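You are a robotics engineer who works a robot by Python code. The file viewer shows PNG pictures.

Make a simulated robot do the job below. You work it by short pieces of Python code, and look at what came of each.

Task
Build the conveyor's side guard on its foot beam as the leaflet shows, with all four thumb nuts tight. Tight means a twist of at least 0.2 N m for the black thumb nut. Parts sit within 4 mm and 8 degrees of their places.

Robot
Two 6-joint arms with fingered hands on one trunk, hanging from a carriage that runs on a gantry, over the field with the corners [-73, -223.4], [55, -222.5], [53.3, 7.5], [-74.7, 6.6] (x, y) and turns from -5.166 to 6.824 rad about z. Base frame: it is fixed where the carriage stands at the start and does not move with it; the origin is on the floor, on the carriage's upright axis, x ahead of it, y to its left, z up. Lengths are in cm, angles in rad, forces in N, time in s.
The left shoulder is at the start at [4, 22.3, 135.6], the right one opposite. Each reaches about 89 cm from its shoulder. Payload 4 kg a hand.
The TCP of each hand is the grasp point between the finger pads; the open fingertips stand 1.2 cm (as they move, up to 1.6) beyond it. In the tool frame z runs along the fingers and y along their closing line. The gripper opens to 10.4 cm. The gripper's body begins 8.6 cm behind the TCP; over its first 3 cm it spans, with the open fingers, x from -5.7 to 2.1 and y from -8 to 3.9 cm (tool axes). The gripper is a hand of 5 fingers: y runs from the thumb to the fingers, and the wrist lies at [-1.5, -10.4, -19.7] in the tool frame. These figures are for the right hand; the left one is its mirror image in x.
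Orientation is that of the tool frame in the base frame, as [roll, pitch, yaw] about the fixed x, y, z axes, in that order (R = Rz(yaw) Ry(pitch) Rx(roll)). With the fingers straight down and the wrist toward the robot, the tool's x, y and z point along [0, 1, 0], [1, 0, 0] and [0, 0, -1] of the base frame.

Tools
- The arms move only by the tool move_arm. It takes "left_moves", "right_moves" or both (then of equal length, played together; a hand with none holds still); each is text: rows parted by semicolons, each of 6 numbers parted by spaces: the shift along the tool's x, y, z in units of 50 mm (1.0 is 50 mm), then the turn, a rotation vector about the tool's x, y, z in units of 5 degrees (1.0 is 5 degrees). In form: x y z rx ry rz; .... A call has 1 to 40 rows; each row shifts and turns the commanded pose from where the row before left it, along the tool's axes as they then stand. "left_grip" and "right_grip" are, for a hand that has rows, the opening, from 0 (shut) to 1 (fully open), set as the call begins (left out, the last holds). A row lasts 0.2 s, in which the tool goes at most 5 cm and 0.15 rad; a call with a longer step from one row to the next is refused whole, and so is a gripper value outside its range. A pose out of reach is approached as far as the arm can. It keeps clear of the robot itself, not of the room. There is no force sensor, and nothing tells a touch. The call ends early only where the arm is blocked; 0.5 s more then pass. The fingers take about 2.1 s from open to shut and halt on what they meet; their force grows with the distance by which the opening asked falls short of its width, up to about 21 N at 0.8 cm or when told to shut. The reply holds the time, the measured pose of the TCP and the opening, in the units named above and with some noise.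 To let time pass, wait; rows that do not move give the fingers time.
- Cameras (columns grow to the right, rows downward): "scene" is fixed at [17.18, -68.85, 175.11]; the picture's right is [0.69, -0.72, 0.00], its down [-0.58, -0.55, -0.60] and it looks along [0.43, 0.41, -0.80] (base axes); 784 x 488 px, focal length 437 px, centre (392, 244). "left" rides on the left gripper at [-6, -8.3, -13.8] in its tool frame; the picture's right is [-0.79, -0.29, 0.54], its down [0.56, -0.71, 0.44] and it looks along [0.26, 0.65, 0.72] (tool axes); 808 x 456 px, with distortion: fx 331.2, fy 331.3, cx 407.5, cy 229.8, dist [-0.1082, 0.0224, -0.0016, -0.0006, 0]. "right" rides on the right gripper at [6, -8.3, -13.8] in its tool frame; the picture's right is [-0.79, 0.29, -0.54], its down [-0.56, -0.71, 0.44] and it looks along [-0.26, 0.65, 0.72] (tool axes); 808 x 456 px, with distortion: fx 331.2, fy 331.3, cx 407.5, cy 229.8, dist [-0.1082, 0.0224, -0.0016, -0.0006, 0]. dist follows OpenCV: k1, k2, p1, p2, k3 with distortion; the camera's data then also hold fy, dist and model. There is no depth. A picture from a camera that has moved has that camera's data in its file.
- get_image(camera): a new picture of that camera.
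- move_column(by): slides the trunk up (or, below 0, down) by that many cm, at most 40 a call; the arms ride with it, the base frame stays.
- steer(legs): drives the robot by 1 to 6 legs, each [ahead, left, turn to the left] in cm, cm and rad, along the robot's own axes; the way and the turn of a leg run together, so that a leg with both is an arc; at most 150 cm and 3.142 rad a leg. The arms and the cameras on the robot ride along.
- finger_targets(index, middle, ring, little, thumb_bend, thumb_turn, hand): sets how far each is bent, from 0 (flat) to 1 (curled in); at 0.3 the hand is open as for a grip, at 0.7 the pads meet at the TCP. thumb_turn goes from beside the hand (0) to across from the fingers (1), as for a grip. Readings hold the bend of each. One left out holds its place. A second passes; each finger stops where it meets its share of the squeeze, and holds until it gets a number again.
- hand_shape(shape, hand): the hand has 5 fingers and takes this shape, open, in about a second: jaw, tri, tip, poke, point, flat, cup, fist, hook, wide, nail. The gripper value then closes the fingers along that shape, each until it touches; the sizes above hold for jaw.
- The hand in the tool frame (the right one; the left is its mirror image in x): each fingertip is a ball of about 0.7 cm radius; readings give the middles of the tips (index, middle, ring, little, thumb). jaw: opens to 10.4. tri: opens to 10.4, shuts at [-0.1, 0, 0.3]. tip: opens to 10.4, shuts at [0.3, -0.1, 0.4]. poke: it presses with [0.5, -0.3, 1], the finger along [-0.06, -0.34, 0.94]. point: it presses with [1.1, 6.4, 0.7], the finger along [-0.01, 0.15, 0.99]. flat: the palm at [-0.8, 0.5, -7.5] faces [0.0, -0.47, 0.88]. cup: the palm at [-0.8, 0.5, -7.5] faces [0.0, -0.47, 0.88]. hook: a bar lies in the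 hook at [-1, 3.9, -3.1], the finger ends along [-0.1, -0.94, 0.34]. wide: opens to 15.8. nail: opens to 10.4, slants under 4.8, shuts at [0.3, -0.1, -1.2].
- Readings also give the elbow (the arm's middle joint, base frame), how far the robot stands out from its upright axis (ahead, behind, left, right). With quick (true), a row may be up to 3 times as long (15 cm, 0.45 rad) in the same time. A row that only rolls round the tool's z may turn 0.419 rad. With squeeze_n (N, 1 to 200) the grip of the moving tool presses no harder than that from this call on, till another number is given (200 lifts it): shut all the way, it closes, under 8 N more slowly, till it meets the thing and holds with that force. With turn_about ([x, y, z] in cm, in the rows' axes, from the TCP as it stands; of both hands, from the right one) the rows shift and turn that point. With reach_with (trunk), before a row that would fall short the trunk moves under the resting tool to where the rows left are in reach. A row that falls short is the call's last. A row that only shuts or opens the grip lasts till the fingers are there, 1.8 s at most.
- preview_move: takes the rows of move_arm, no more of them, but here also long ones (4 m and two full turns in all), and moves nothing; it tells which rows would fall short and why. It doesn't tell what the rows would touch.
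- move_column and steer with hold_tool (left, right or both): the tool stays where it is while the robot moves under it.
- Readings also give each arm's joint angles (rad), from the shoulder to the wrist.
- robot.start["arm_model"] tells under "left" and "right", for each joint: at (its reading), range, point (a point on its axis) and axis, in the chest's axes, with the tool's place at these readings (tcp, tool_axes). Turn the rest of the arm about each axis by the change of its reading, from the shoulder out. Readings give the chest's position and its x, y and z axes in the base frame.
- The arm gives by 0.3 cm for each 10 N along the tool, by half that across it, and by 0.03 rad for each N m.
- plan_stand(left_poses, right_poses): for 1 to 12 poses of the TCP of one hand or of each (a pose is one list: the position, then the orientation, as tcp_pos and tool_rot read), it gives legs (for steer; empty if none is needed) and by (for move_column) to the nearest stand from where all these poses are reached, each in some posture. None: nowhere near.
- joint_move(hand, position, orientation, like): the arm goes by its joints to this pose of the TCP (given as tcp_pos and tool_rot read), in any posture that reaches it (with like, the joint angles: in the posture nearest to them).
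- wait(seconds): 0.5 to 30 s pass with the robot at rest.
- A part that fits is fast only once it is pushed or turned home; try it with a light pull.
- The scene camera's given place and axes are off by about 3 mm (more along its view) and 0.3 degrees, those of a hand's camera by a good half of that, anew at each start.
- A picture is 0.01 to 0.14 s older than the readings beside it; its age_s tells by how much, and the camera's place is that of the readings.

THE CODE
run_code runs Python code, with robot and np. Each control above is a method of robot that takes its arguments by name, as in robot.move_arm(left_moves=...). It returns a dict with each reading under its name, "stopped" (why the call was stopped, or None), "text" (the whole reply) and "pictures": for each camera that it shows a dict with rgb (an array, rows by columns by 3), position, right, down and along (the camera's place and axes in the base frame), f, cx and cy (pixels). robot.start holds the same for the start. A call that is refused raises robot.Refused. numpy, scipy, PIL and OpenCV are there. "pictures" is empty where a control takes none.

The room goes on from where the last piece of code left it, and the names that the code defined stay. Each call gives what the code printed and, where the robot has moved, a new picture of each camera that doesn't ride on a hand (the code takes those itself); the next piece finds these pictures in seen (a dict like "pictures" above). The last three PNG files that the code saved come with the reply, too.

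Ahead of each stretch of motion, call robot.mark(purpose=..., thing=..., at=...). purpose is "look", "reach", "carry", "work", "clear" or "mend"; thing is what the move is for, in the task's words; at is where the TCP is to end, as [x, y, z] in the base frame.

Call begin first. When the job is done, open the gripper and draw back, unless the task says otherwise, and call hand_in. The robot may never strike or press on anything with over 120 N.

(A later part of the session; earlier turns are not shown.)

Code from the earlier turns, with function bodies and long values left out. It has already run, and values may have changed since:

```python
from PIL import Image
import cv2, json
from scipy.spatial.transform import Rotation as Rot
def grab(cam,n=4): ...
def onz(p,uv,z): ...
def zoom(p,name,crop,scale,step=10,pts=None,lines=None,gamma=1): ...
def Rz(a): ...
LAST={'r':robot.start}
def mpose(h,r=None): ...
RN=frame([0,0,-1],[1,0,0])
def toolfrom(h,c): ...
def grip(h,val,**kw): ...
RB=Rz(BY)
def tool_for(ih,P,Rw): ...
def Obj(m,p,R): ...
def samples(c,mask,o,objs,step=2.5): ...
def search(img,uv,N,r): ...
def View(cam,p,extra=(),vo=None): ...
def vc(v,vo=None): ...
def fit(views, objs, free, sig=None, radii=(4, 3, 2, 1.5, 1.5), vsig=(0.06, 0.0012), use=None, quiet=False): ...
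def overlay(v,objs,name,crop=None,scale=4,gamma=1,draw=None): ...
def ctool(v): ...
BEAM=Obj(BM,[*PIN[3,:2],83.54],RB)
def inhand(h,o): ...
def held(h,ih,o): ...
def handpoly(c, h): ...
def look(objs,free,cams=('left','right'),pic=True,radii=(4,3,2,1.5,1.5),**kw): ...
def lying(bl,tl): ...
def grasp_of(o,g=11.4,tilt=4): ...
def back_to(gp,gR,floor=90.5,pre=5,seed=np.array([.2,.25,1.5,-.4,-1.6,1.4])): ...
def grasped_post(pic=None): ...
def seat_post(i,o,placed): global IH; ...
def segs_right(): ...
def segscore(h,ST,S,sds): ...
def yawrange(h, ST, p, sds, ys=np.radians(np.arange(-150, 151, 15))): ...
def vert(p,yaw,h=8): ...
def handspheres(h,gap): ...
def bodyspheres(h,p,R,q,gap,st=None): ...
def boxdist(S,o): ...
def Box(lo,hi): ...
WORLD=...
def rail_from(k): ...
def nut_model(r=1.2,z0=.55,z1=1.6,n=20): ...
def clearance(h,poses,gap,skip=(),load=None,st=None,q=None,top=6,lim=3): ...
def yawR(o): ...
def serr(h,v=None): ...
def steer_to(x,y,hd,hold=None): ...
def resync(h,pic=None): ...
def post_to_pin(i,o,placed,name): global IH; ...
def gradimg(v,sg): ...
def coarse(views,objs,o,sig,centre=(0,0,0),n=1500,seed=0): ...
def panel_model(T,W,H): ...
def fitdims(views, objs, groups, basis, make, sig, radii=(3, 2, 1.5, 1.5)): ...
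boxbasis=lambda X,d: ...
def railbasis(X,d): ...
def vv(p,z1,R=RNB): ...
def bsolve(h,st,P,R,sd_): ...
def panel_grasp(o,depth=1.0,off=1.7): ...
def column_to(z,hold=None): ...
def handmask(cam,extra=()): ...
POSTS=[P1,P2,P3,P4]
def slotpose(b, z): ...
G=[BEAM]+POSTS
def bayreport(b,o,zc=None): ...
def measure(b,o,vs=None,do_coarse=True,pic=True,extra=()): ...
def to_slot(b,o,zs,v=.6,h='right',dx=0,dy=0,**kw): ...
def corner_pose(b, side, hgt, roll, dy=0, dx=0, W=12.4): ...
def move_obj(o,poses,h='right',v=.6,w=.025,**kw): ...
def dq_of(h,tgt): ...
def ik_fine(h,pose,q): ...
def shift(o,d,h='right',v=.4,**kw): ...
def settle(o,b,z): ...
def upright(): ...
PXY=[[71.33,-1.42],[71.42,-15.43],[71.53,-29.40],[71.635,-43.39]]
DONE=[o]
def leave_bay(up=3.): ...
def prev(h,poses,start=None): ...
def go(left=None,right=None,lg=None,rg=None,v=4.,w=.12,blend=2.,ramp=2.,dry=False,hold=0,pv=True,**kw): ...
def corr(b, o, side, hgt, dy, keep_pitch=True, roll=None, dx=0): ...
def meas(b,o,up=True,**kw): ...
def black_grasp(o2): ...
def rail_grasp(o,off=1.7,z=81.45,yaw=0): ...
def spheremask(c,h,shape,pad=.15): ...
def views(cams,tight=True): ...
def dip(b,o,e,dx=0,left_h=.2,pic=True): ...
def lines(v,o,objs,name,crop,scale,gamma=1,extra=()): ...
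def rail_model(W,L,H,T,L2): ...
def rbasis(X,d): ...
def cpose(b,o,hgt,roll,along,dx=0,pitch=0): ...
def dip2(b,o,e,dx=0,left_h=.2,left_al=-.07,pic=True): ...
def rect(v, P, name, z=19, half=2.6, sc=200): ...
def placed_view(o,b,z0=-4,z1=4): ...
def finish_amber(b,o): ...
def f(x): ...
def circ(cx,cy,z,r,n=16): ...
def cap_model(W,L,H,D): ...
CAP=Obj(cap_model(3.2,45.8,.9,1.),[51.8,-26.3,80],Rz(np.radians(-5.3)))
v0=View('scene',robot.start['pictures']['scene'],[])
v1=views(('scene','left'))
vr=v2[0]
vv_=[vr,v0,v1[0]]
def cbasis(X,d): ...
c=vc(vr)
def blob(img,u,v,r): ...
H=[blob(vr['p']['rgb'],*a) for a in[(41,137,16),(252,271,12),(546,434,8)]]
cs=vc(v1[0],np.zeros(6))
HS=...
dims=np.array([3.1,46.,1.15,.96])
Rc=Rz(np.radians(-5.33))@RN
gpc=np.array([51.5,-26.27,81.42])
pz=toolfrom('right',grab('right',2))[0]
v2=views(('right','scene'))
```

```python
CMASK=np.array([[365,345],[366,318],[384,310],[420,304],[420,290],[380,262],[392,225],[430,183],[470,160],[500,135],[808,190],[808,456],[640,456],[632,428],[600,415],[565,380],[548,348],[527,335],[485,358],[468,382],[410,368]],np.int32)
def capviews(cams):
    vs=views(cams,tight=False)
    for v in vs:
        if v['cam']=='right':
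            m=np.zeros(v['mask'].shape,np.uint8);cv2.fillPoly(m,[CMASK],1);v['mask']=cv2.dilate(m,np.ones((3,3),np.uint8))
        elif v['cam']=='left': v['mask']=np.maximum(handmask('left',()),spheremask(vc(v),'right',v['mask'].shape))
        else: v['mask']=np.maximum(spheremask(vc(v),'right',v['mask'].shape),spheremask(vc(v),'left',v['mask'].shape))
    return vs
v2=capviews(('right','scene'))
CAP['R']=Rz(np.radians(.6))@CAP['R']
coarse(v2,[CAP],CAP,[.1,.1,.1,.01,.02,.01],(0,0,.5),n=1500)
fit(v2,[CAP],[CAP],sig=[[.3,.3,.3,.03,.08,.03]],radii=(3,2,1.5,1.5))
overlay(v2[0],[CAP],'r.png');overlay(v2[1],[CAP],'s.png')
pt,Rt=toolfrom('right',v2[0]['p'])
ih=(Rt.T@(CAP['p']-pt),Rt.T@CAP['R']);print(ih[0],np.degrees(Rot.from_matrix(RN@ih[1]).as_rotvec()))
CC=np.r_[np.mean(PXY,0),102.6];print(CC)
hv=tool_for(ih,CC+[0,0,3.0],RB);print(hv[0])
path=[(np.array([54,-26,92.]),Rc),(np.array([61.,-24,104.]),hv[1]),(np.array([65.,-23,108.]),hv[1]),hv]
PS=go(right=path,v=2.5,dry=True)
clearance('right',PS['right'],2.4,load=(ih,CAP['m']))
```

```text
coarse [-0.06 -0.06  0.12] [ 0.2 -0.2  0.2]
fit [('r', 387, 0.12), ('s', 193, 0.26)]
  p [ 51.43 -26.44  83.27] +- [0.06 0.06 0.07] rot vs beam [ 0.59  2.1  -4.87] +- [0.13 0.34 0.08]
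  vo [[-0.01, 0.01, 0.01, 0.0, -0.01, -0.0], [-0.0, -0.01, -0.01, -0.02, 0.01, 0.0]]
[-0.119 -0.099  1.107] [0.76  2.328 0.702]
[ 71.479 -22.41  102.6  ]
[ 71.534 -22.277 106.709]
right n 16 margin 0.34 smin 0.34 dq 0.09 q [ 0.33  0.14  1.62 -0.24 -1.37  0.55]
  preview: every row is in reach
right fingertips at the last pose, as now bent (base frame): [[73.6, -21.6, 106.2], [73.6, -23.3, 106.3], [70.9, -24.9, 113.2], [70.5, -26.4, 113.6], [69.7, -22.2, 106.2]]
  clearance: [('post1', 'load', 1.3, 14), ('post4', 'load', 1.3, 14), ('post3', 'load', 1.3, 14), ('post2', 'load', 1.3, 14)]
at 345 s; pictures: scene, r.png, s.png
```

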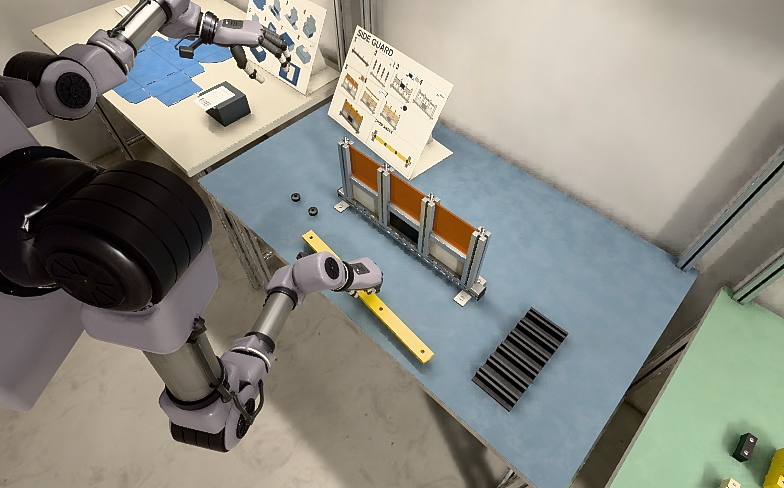

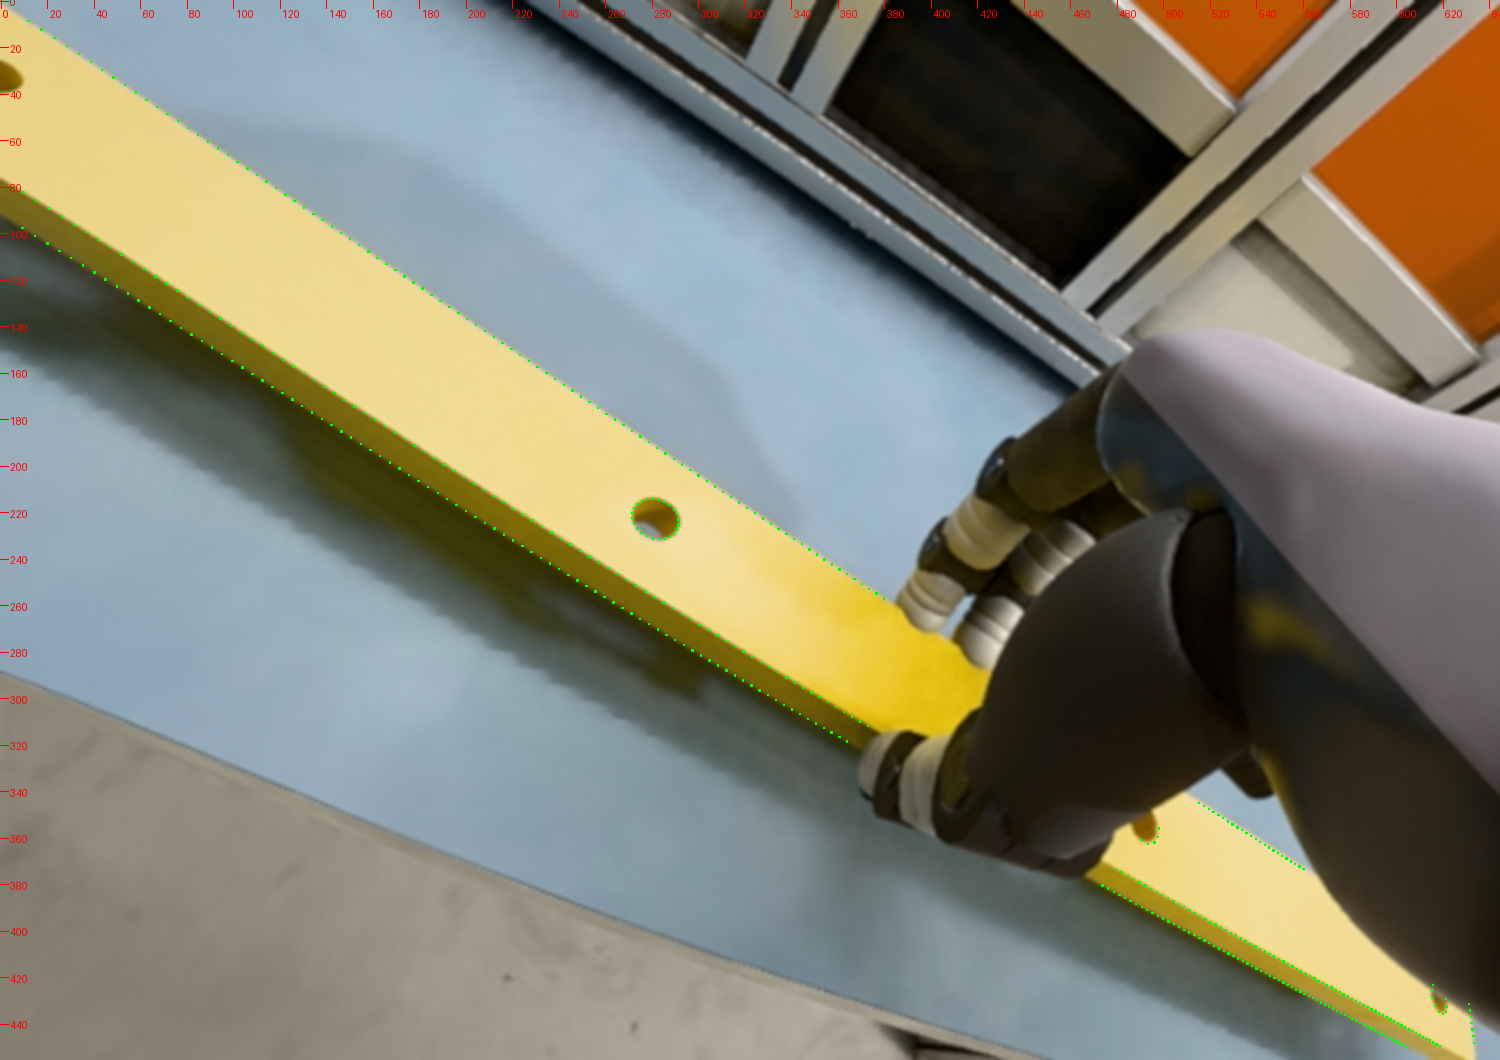

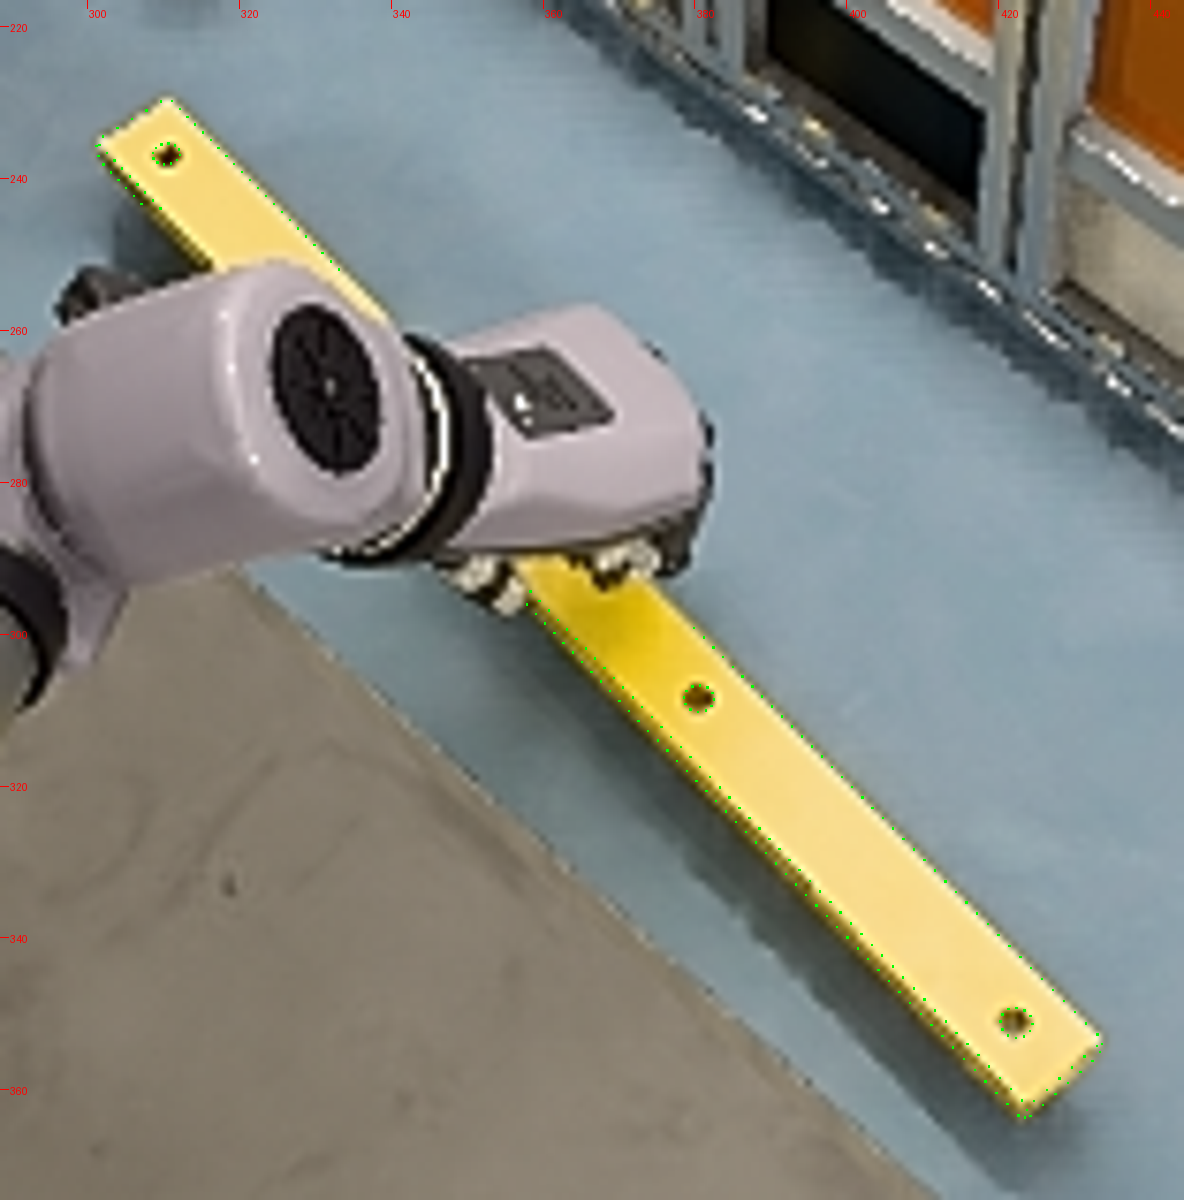

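```python
hv=tool_for(ih,CC+[0,0,3.25],RB);path[-1]=hv
go(right=path,v=2.5);held('right',ih,CAP)
def capreport():
    out=[]
    for P,y in zip(POSTS,(21,7,-7,-21)):
        X=CAP['p']+CAP['R']@[0,y,0];l=(X-P['p'])@P['R'];out.append([l[0],l[1],l[2]-19])
    out=np.array(out);print('  holes vs studs (across, along, height over post top):\n',out.round(3));return out
def capmeas(do_coarse=True,cams=('left','right','scene')):
    upright();vs=capviews(cams);objs=G+DONE+[CAP]
    if do_coarse: coarse(vs[:2],objs,CAP,[.15,.15,.2,.006,.02,.006],(0,0,.5),n=1200)
    ps=[.03,.03,.02,.004,.004,.01]
    fit(vs,objs,[CAP]+POSTS,use=[CAP,BEAM]+POSTS,sig=[[.5,.5,.5,.1,.1,.1]]+[ps]*4,radii=(2.5,2,1.5,1.2,1.2))
    return vs,capreport()
vs,e=capmeas()
overlay(vs[0],G+DONE+[CAP],'l.png',(490,20,700,310),5,draw=[CAP]+POSTS);overlay(vs[1],G+DONE+[CAP],'r.png',(0,0,660,456),2.3,draw=[CAP]+POSTS)
```

```text
t 348.6 stopped None stand [  2.92  -21.32    0.576 146.44 ]
  right [ 71.51 -22.21 106.77] [3.103, 0.018, 1.564] gap 2.42 err [-0.02  0.07 -0.19] rot [-0.3  0.1 -0.1] q [ 0.33  0.14  1.62 -0.24 -1.38  0.55]
  coarse [-0.42  0.02 -0.06] [-0.1  0.4 -1.2]
fit [('l', 289, 0.21), ('l', 83, 0.14), ('l', 364, 0.24), ('l', 227, 0.25), ('l', 185, 0.14), ('l', 158, 0.21), ('r', 381, 0.19), ('r', 44, 0.21), ('r', 159, 0.64), ('r', 296, 0.43), ('r', 305, 0.29), ('r', 130, 0.21), ('s', 195, 0.21), ('s', 37, 0.28), ('s', 2, 0.63), ('s', 141, 0.21), ('s', 153, 0.22), ('s', 223, 0.13)]
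  p [ 71.4  -22.27 105.48] +- [0.03 0.03 0.03] rot vs beam [-1.16 -1.   -2.12] +- [0.07 0.3  0.05]
  p [71.39 -1.47 83.6 ] +- [0.02 0.02 0.02] rot vs beam [0.36 0.29 0.24] +- [0.09 0.08 0.38]
  p [ 71.39 -15.38  83.6 ] +- [0.02 0.02 0.02] rot vs beam [-0.12 -0.13 -0.41] +- [0.07 0.08 0.39]
  p [ 71.52 -29.39  83.6 ] +- [0.02 0.02 0.02] rot vs beam [-0.07 -0.15 -0.16] +- [0.12 0.08 0.29]
  p [ 71.61 -43.4   83.6 ] +- [0.02 0.02 0.02] rot vs beam [ 0.   -0.09 -0.18] +- [0.12 0.09 0.42]
  vo [[0.01, 0.04, 0.06, 0.05, 0.14, 0.01], [0.05, -0.06, 0.03, -0.04, 0.02, -0.08], [-0.0, -0.01, -0.02, -0.0, 0.0, 0.03]]
  holes vs studs (across, along, height over post top):
 [[ 0.532  0.31   2.471]
 [ 0.27   0.061  2.743]
 [-0.269  0.093  3.025]
 [-0.801  0.142  3.3  ]]
at 349 s; pictures: scene, l.png, r.png
```

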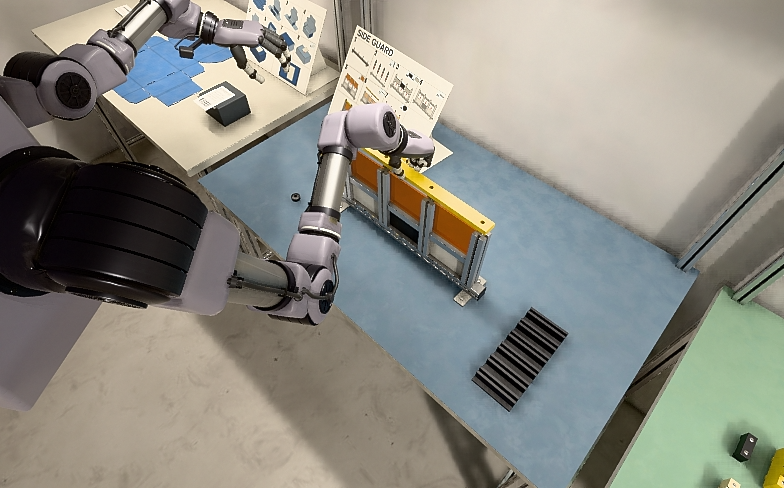

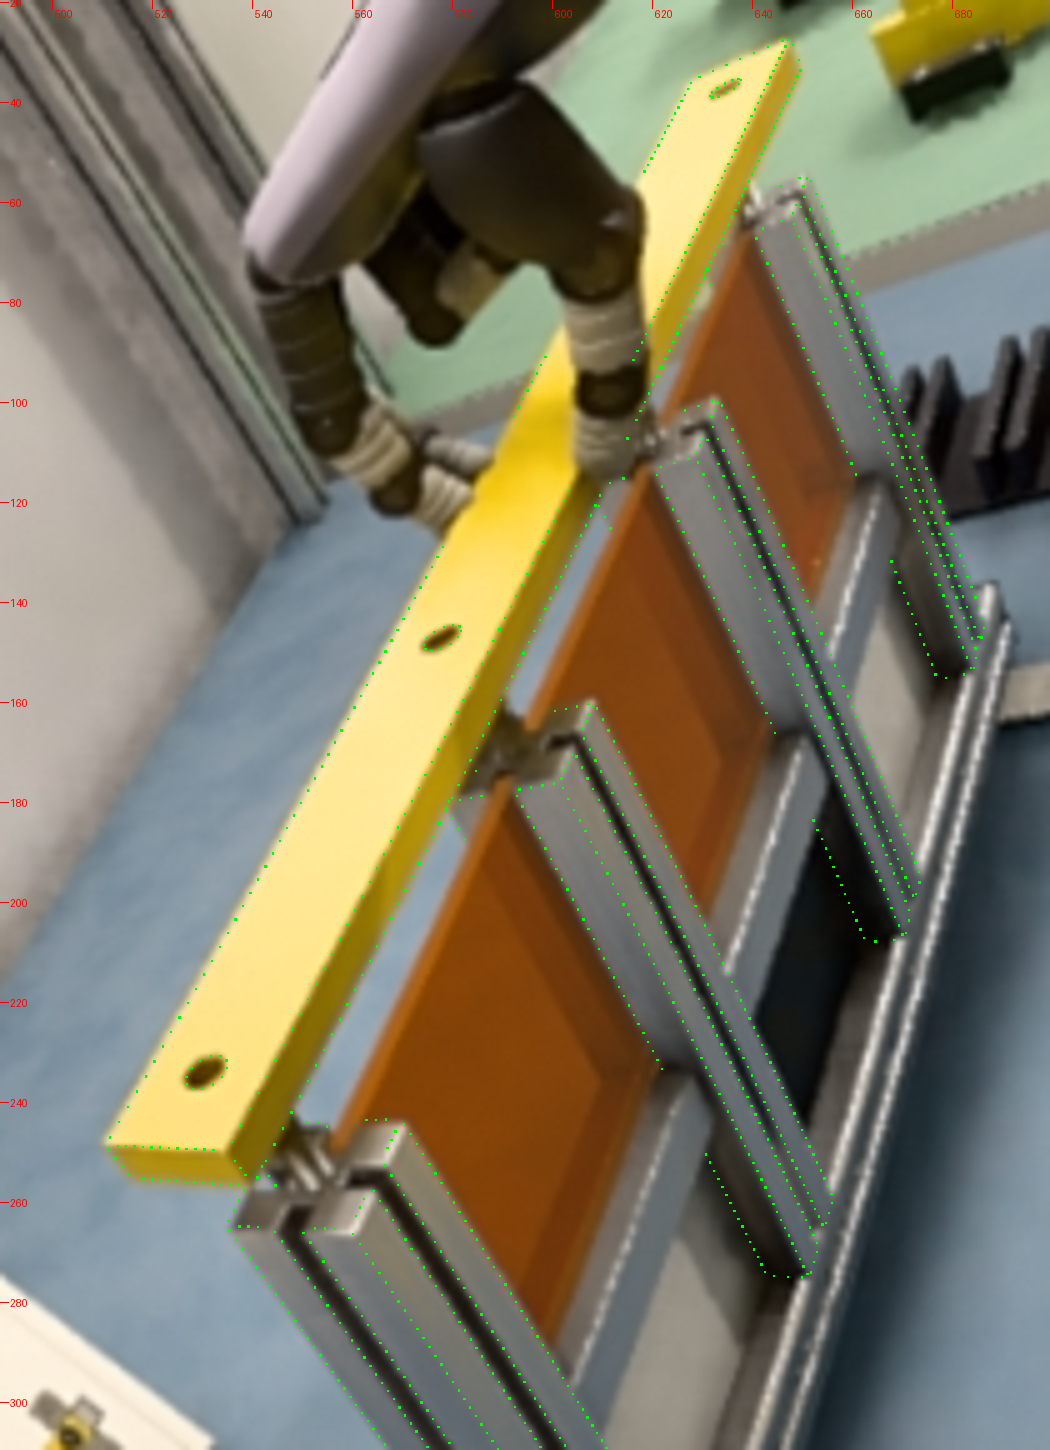

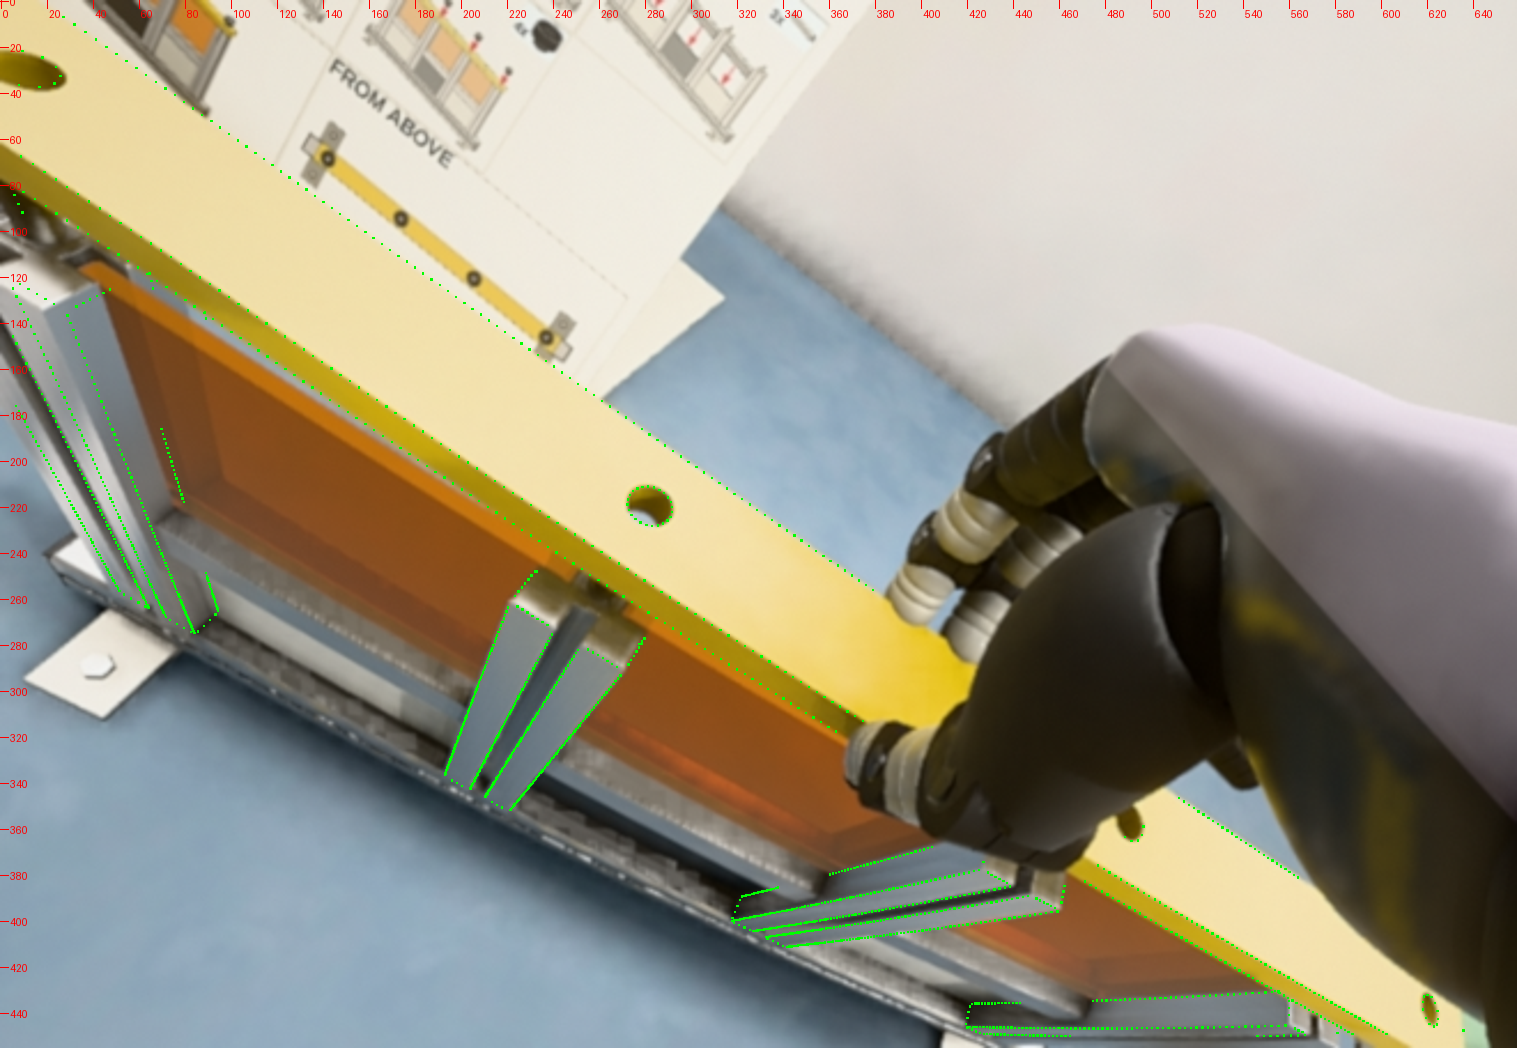

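```python
upright();objs=G+DONE+[CAP]
overlay(vs[1],objs,'r0.png',(0,60,130,300),5,draw=[CAP]+POSTS)
ps=[.03,.03,.02,.004,.004,.01]
fit(vs,objs,[CAP]+POSTS,use=[CAP,BEAM]+POSTS,sig=[[.5,.5,.5,.1,.1,.1]]+[ps]*4,radii=(6,4,3,2,1.5,1.2))
e=capreport()
overlay(vs[1],objs,'r.png',(0,60,130,300),5,draw=[CAP]+POSTS)
overlay(vs[0],objs,'l.png',(500,210,640,400),6,draw=[CAP]+POSTS)
```

```text
fit [('l', 287, 0.19), ('l', 83, 0.15), ('l', 369, 0.26), ('l', 227, 0.26), ('l', 186, 0.15), ('l', 158, 0.24), ('r', 385, 0.18), ('r', 44, 0.31), ('r', 259, 0.28), ('r', 298, 0.39), ('r', 305, 0.28), ('r', 130, 0.2), ('s', 195, 0.21), ('s', 37, 0.24), ('s', 2, 0.43), ('s', 141, 0.21), ('s', 153, 0.23), ('s', 223, 0.12)]
  p [ 71.46 -22.32 105.44] +- [0.02 0.02 0.03] rot vs beam [-1.24 -1.25 -2.24] +- [0.06 0.29 0.05]
  p [71.31 -1.4  83.6 ] +- [0.02 0.02 0.02] rot vs beam [ 0.05 -0.04  0.05] +- [0.08 0.07 0.26]
  p [ 71.4  -15.4   83.61] +- [0.02 0.02 0.02] rot vs beam [-0.08 -0.06 -0.4 ] +- [0.07 0.08 0.39]
  p [ 71.53 -29.38  83.6 ] +- [0.02 0.02 0.02] rot vs beam [-0.03 -0.13 -0.21] +- [0.12 0.08 0.29]
  p [ 71.62 -43.4   83.6 ] +- [0.02 0.02 0.02] rot vs beam [ 0.03 -0.08 -0.17] +- [0.12 0.09 0.42]
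  vo [[-0.0, 0.04, 0.08, 0.06, 0.13, 0.03], [0.07, -0.07, 0.07, -0.02, -0.04, -0.14], [0.0, -0.01, -0.01, -0.01, -0.0, 0.0]]
  holes vs studs (across, along, height over post top):
 [[ 0.842  0.078  2.396]
 [ 0.306  0.048  2.69 ]
 [-0.247  0.063  2.993]
 [-0.797  0.116  3.288]]
at 349 s; pictures: r0.png, r.png, l.png
```

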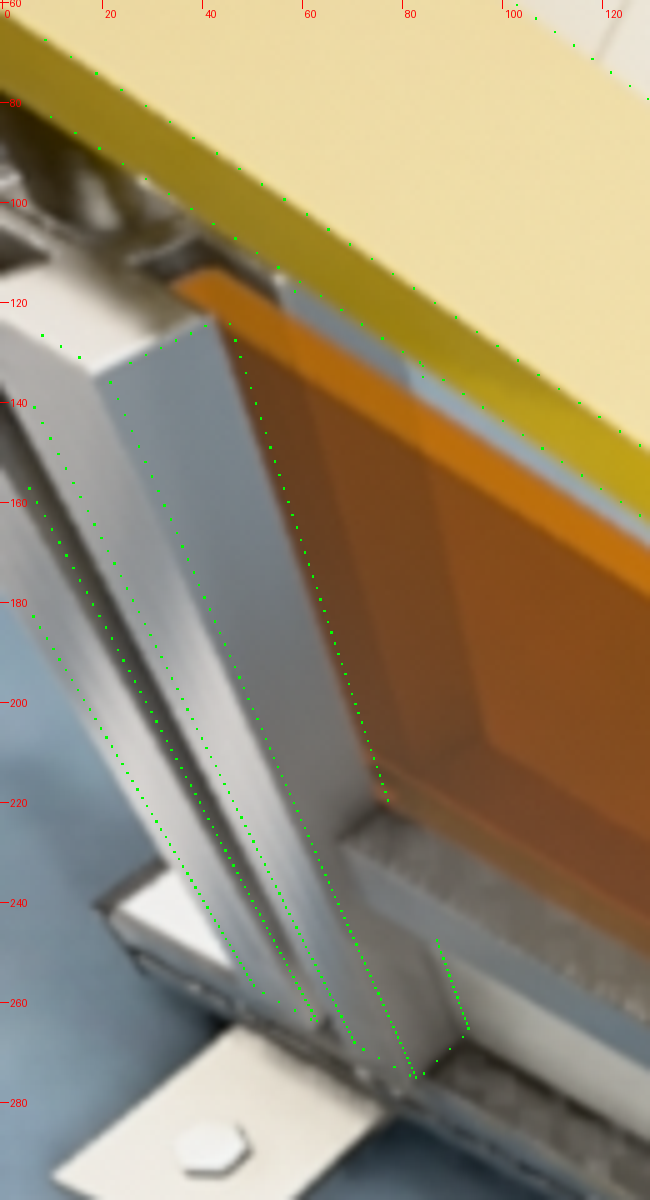

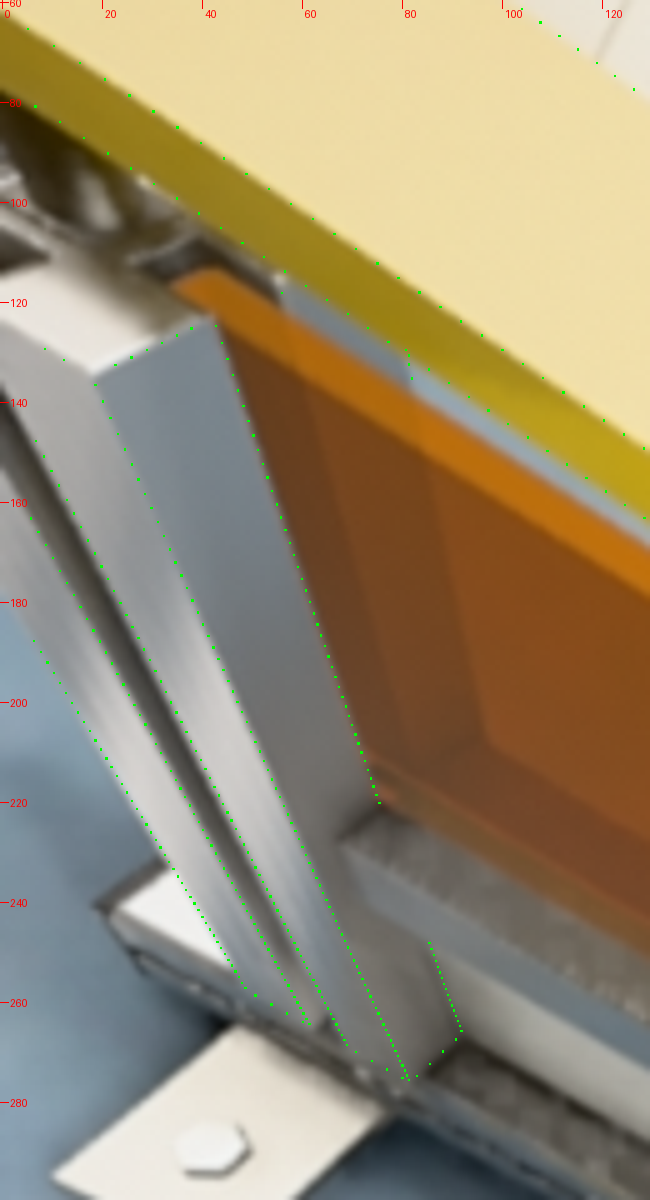

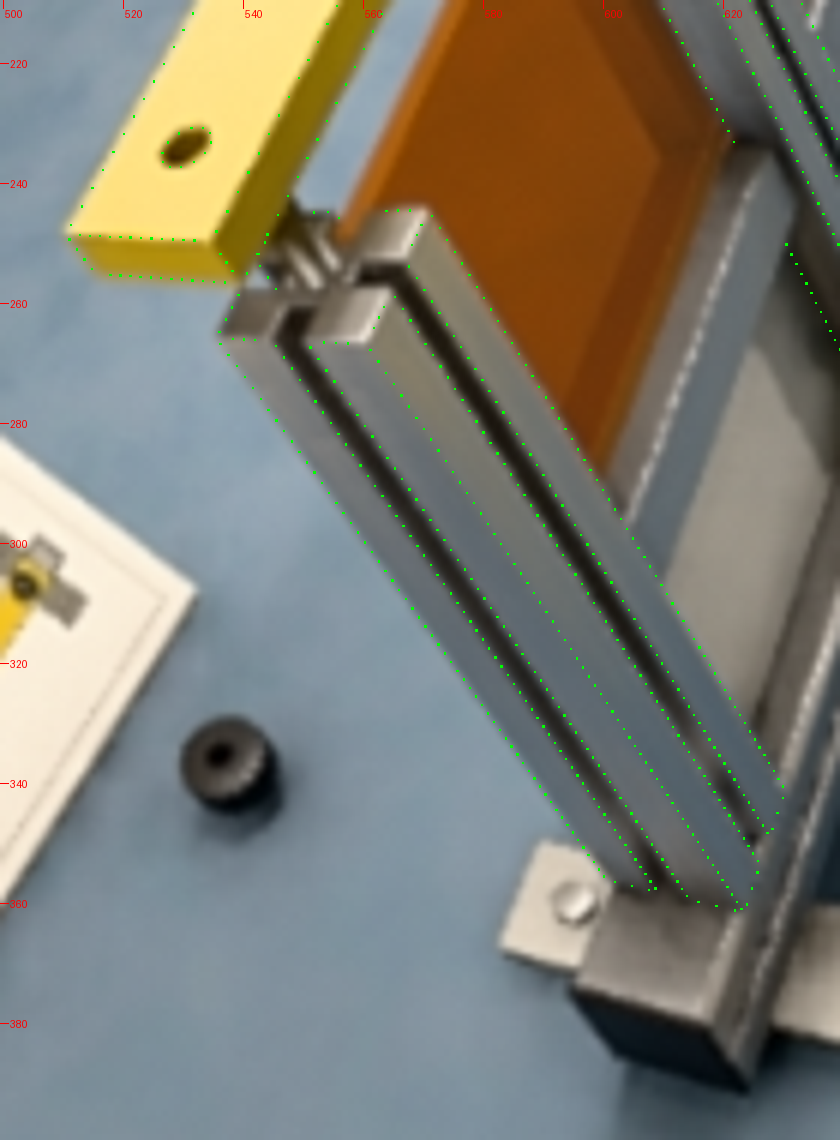

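```python
def ihnow(v):
    pt,Rt=toolfrom('right',v['p']);a=(Rt.T@(CAP['p']-pt),Rt.T@CAP['R']);print('  in hand',a[0].round(2),np.degrees(Rot.from_matrix(RN@a[1]).as_rotvec()).round(2));return a
ihnow(vs[1])
def capmeas(do_coarse=True,cams=('left','right','scene')):
    upright();vs=capviews(cams);objs=G+DONE+[CAP]
    if do_coarse: coarse(vs[:2],objs,CAP,[.15,.15,.15,.008,.015,.008],(0,0,.5),n=1500)
    ps=[.03,.03,.02,.004,.004,.01]
    fit(vs,objs,[CAP]+POSTS,use=[CAP,BEAM]+POSTS,sig=[[.5,.5,.5,.1,.1,.1]]+[ps]*4,radii=(5,4,3,2,1.5,1.2));ihnow(vs[1])
    return vs,capreport()
def cappics(vs):
    overlay(vs[0],G+DONE+[CAP],'l.png',(490,20,700,310),4.5,draw=[CAP]+POSTS);overlay(vs[1],G+DONE+[CAP],'r.png',(0,0,660,456),2.3,draw=[CAP]+POSTS)
move_obj(CAP,[(CC+[0,0,2.65],RB)],v=.4,w=.012)
vs,e=capmeas();cappics(vs)
```

```text
in hand [-0.1   0.11  1.23] [-0.15  0.92 -1.59]
t 350.5 stopped None stand [  2.92  -21.33    0.576 146.44 ]
  right [ 71.66 -22.24 106.49] [3.119, -0.01, 1.605] gap 2.42 err [ 0.08  0.16 -0.27] rot [ 0.1 -0.2  0. ] q [ 0.33  0.17  1.63 -0.16 -1.37  0.52]
  coarse [0.13 0.02 0.02] [-0.1 -1.4  1.1]
fit [('l', 273, 0.2), ('l', 83, 0.14), ('l', 367, 0.3), ('l', 225, 0.23), ('l', 186, 0.15), ('l', 163, 0.22), ('r', 381, 0.2), ('r', 43, 0.43), ('r', 286, 0.33), ('r', 362, 0.39), ('r', 305, 0.28), ('r', 47, 0.15), ('s', 204, 0.21), ('s', 37, 0.17), ('s', 142, 0.21), ('s', 157, 0.24), ('s', 224, 0.11)]
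  p [ 71.61 -22.37 105.26] +- [0.03 0.03 0.03] rot vs beam [0.17 0.23 1.22] +- [0.07 0.31 0.06]
  p [71.32 -1.41 83.61] +- [0.02 0.02 0.02] rot vs beam [0.07 0.01 0.08] +- [0.08 0.06 0.25]
  p [ 71.4  -15.41  83.61] +- [0.02 0.02 0.02] rot vs beam [-0.03 -0.   -0.55] +- [0.06 0.09 0.36]
  p [ 71.53 -29.38  83.6 ] +- [0.02 0.02 0.02] rot vs beam [-0.04 -0.12 -0.23] +- [0.11 0.08 0.28]
  p [ 71.63 -43.4   83.6 ] +- [0.02 0.02 0.02] rot vs beam [ 0.02 -0.09 -0.21] +- [0.12 0.1  0.44]
  vo [[0.01, 0.03, 0.09, 0.07, 0.13, 0.01], [-0.05, -0.03, -0.0, 0.03, 0.03, -0.04], [-0.0, -0.0, 0.0, -0.01, -0.01, -0.02]]
  in hand [-0.01 -0.06  1.2 ] [-0.38  1.5  -0.35]
  holes vs studs (across, along, height over post top):
 [[-0.314  0.064  2.711]
 [ 0.01   0.028  2.674]
 [ 0.322  0.003  2.64 ]
 [ 0.617  0.045  2.598]]
at 350 s; pictures: scene, l.png, r.png
```

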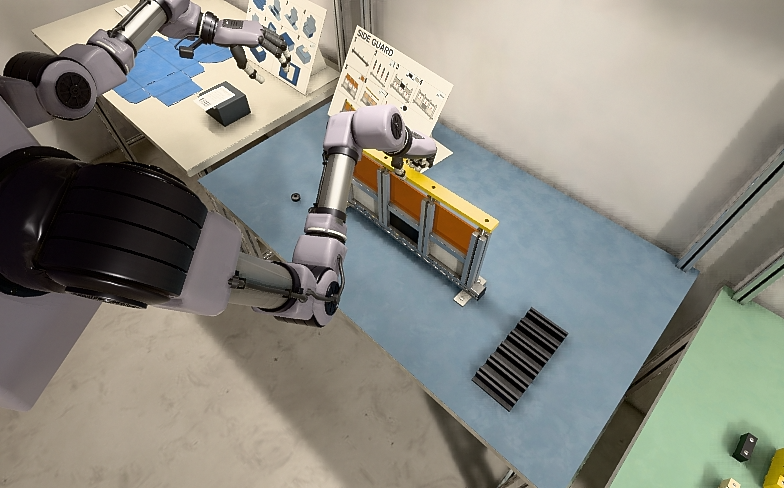

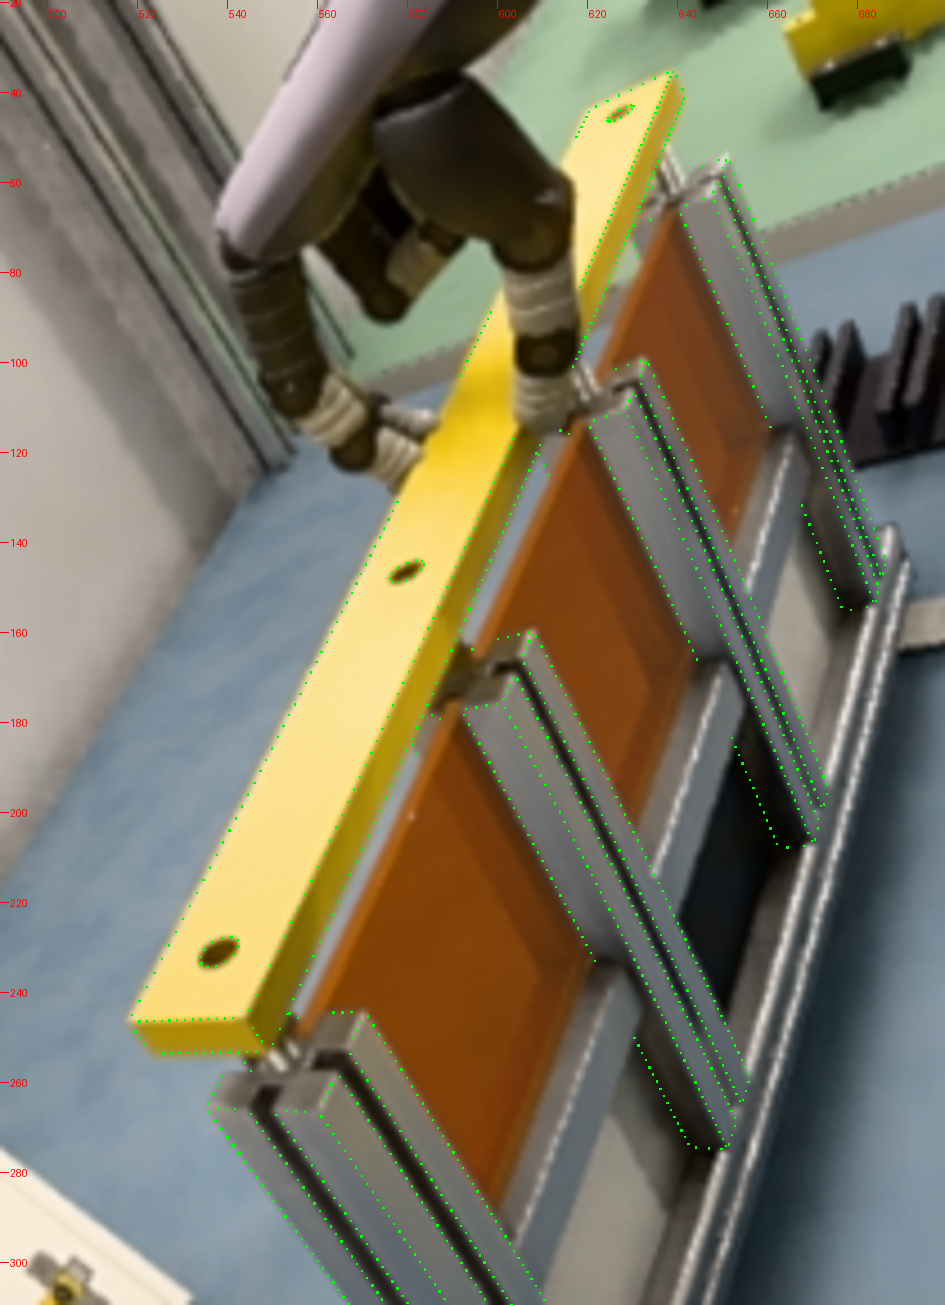

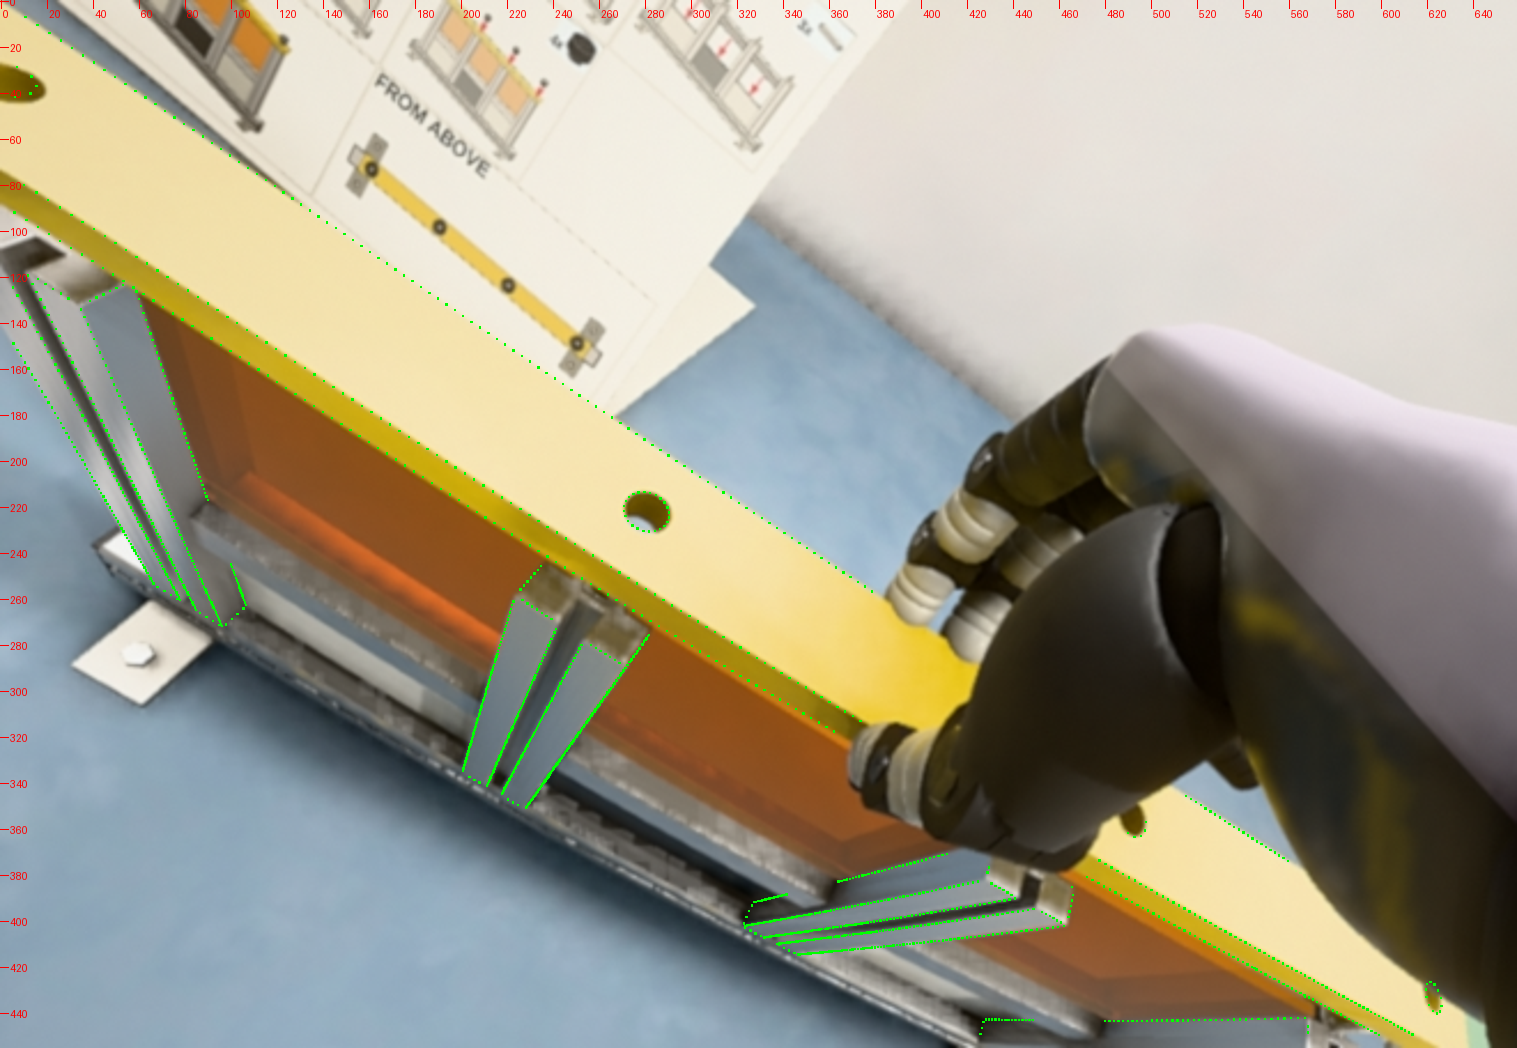

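```python
for k in range(2):
    r=robot.wait(seconds=.6);LAST['r']=r;print(r['clock'],r['right_fingertips'],r['right_bend'])
    v2=capviews(('right',));v2[0]['vo']=vs[1]['vo'].copy();C2=Obj(CAP['m'],CAP['p'],CAP['R'])
    coarse(v2,[C2],C2,[.1,.1,.1,.008,.015,.015],(0,0,.5),n=1000)
    fit(v2,[C2],[C2],sig=[[.3,.3,.3,.03,.08,.03]],radii=(3,2,1.5,1.5),quiet=True)
    pt,Rt=toolfrom('right',v2[0]['p']);print('  in hand',(Rt.T@(C2['p']-pt)).round(2),np.degrees(Rot.from_matrix(RN@Rt.T@C2['R']).as_rotvec()).round(2))
    print(blob(v2[0]['p']['rgb'],282,222,14),blob(v2[0]['p']['rgb'],624,434,6))
print(blob(vs[1]['p']['rgb'],282,222,14),blob(vs[1]['p']['rgb'],624,434,6))
```

```text
351.1 [[0.71, 2.01, 0.44], [-0.96, 2.04, 0.3], [-2.66, -0.38, -6.55], [-4.35, -0.78, -7.04], [0.07, -1.94, 0.18]] [0.6, 0.61, 1.0, 1.0, 0.6, 1.0]
  coarse [-0.07 -0.05  0.06] [ 0.1 -0.6  0. ]
  in hand [-0.1  -0.12  1.12] [-0.08  2.35 -0.17]
(array([281.414, 222.219]), np.float64(296.35)) (array([624.358, 432.316]), np.float64(109.26))
351.7 [[0.71, 2.01, 0.44], [-0.96, 2.04, 0.3], [-2.66, -0.38, -6.55], [-4.35, -0.78, -7.04], [0.07, -1.94, 0.18]] [0.6, 0.61, 1.0, 1.0, 0.6, 1.0]
  coarse [-0.05  0.    0.01] [-0.  -1.1 -0.1]
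  in hand [-0.1  -0.12  1.11] [-0.03  2.39 -0.12]
(array([281.418, 222.216]), np.float64(296.15)) (array([624.311, 432.23 ]), np.float64(108.12))
(array([281.398, 222.255]), np.float64(295.25)) (array([624.49 , 432.324]), np.float64(109.185))
at 352 s; pictures: scene
```

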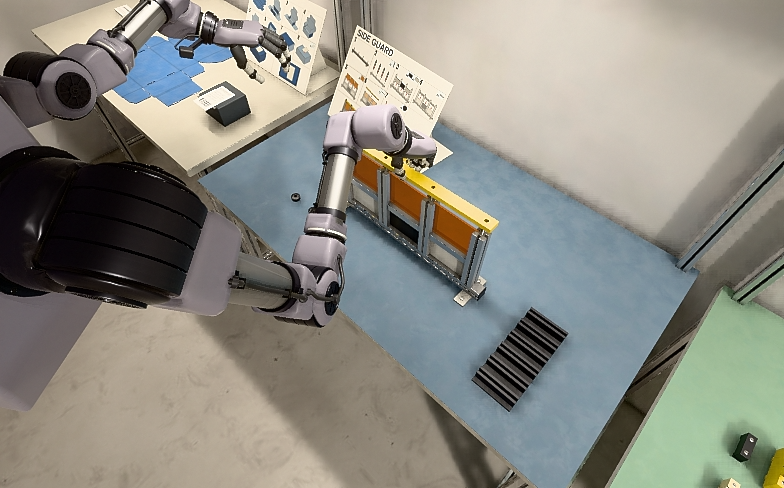

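```python
move_obj(CAP,[(CC+[0,0,2.35],RB)],v=.1,w=.004)
vs,e=capmeas();cappics(vs);print(LAST['r']['right_fingertips'])
```

```text
t 354.2 stopped None stand [  2.92  -21.32    0.576 146.44 ]
  right [ 71.49 -22.26 106.31] [3.118, -0.01, 1.587] gap 2.31 err [ 0.04  0.18 -0.14] rot [ 0.2 -0.   0.2] q [ 0.32  0.16  1.63 -0.18 -1.37  0.54]
  coarse [-0.09 -0.02  0.13] [ 0.1 -1.  -0.7]
fit [('l', 280, 0.21), ('l', 83, 0.14), ('l', 364, 0.3), ('l', 225, 0.24), ('l', 186, 0.15), ('l', 154, 0.23), ('r', 384, 0.26), ('r', 43, 0.32), ('r', 280, 0.34), ('r', 367, 0.43), ('r', 304, 0.3), ('r', 70, 0.19), ('s', 196, 0.26), ('s', 37, 0.25), ('s', 143, 0.23), ('s', 152, 0.24), ('s', 223, 0.11)]
  p [ 71.44 -22.34 105.03] +- [0.03 0.03 0.03] rot vs beam [ 0.09 -0.78 -0.83] +- [0.07 0.31 0.06]
  p [71.31 -1.4  83.61] +- [0.02 0.02 0.02] rot vs beam [ 0.06 -0.    0.18] +- [0.08 0.06 0.25]
  p [ 71.4  -15.42  83.61] +- [0.02 0.02 0.02] rot vs beam [-0.03  0.02 -0.72] +- [0.06 0.09 0.36]
  p [ 71.54 -29.38  83.6 ] +- [0.02 0.02 0.02] rot vs beam [-0.04 -0.11 -0.11] +- [0.11 0.08 0.29]
  p [ 71.63 -43.4   83.6 ] +- [0.02 0.02 0.02] rot vs beam [ 0.02 -0.03 -0.22] +- [0.12 0.1  0.43]
  vo [[-0.0, 0.01, 0.09, 0.08, 0.13, 0.02], [-0.06, -0.02, 0.05, 0.03, -0.06, -0.12], [0.01, -0.01, -0.0, -0.01, -0.01, -0.01]]
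  in hand [-0.02 -0.05  1.28] [-0.54  0.36 -1.52]
  holes vs studs (across, along, height over post top):
 [[ 0.287  0.079  2.451]
 [ 0.089  0.063  2.432]
 [-0.105  0.025  2.416]
 [-0.326  0.064  2.392]]
[[0.71, 2.01, 0.44], [-1.06, 1.95, 0.25], [-2.66, -0.38, -6.55], [-4.35, -0.78, -7.04], [0.03, -2.0, 0.33]]
at 354 s; pictures: scene, l.png, r.png
```

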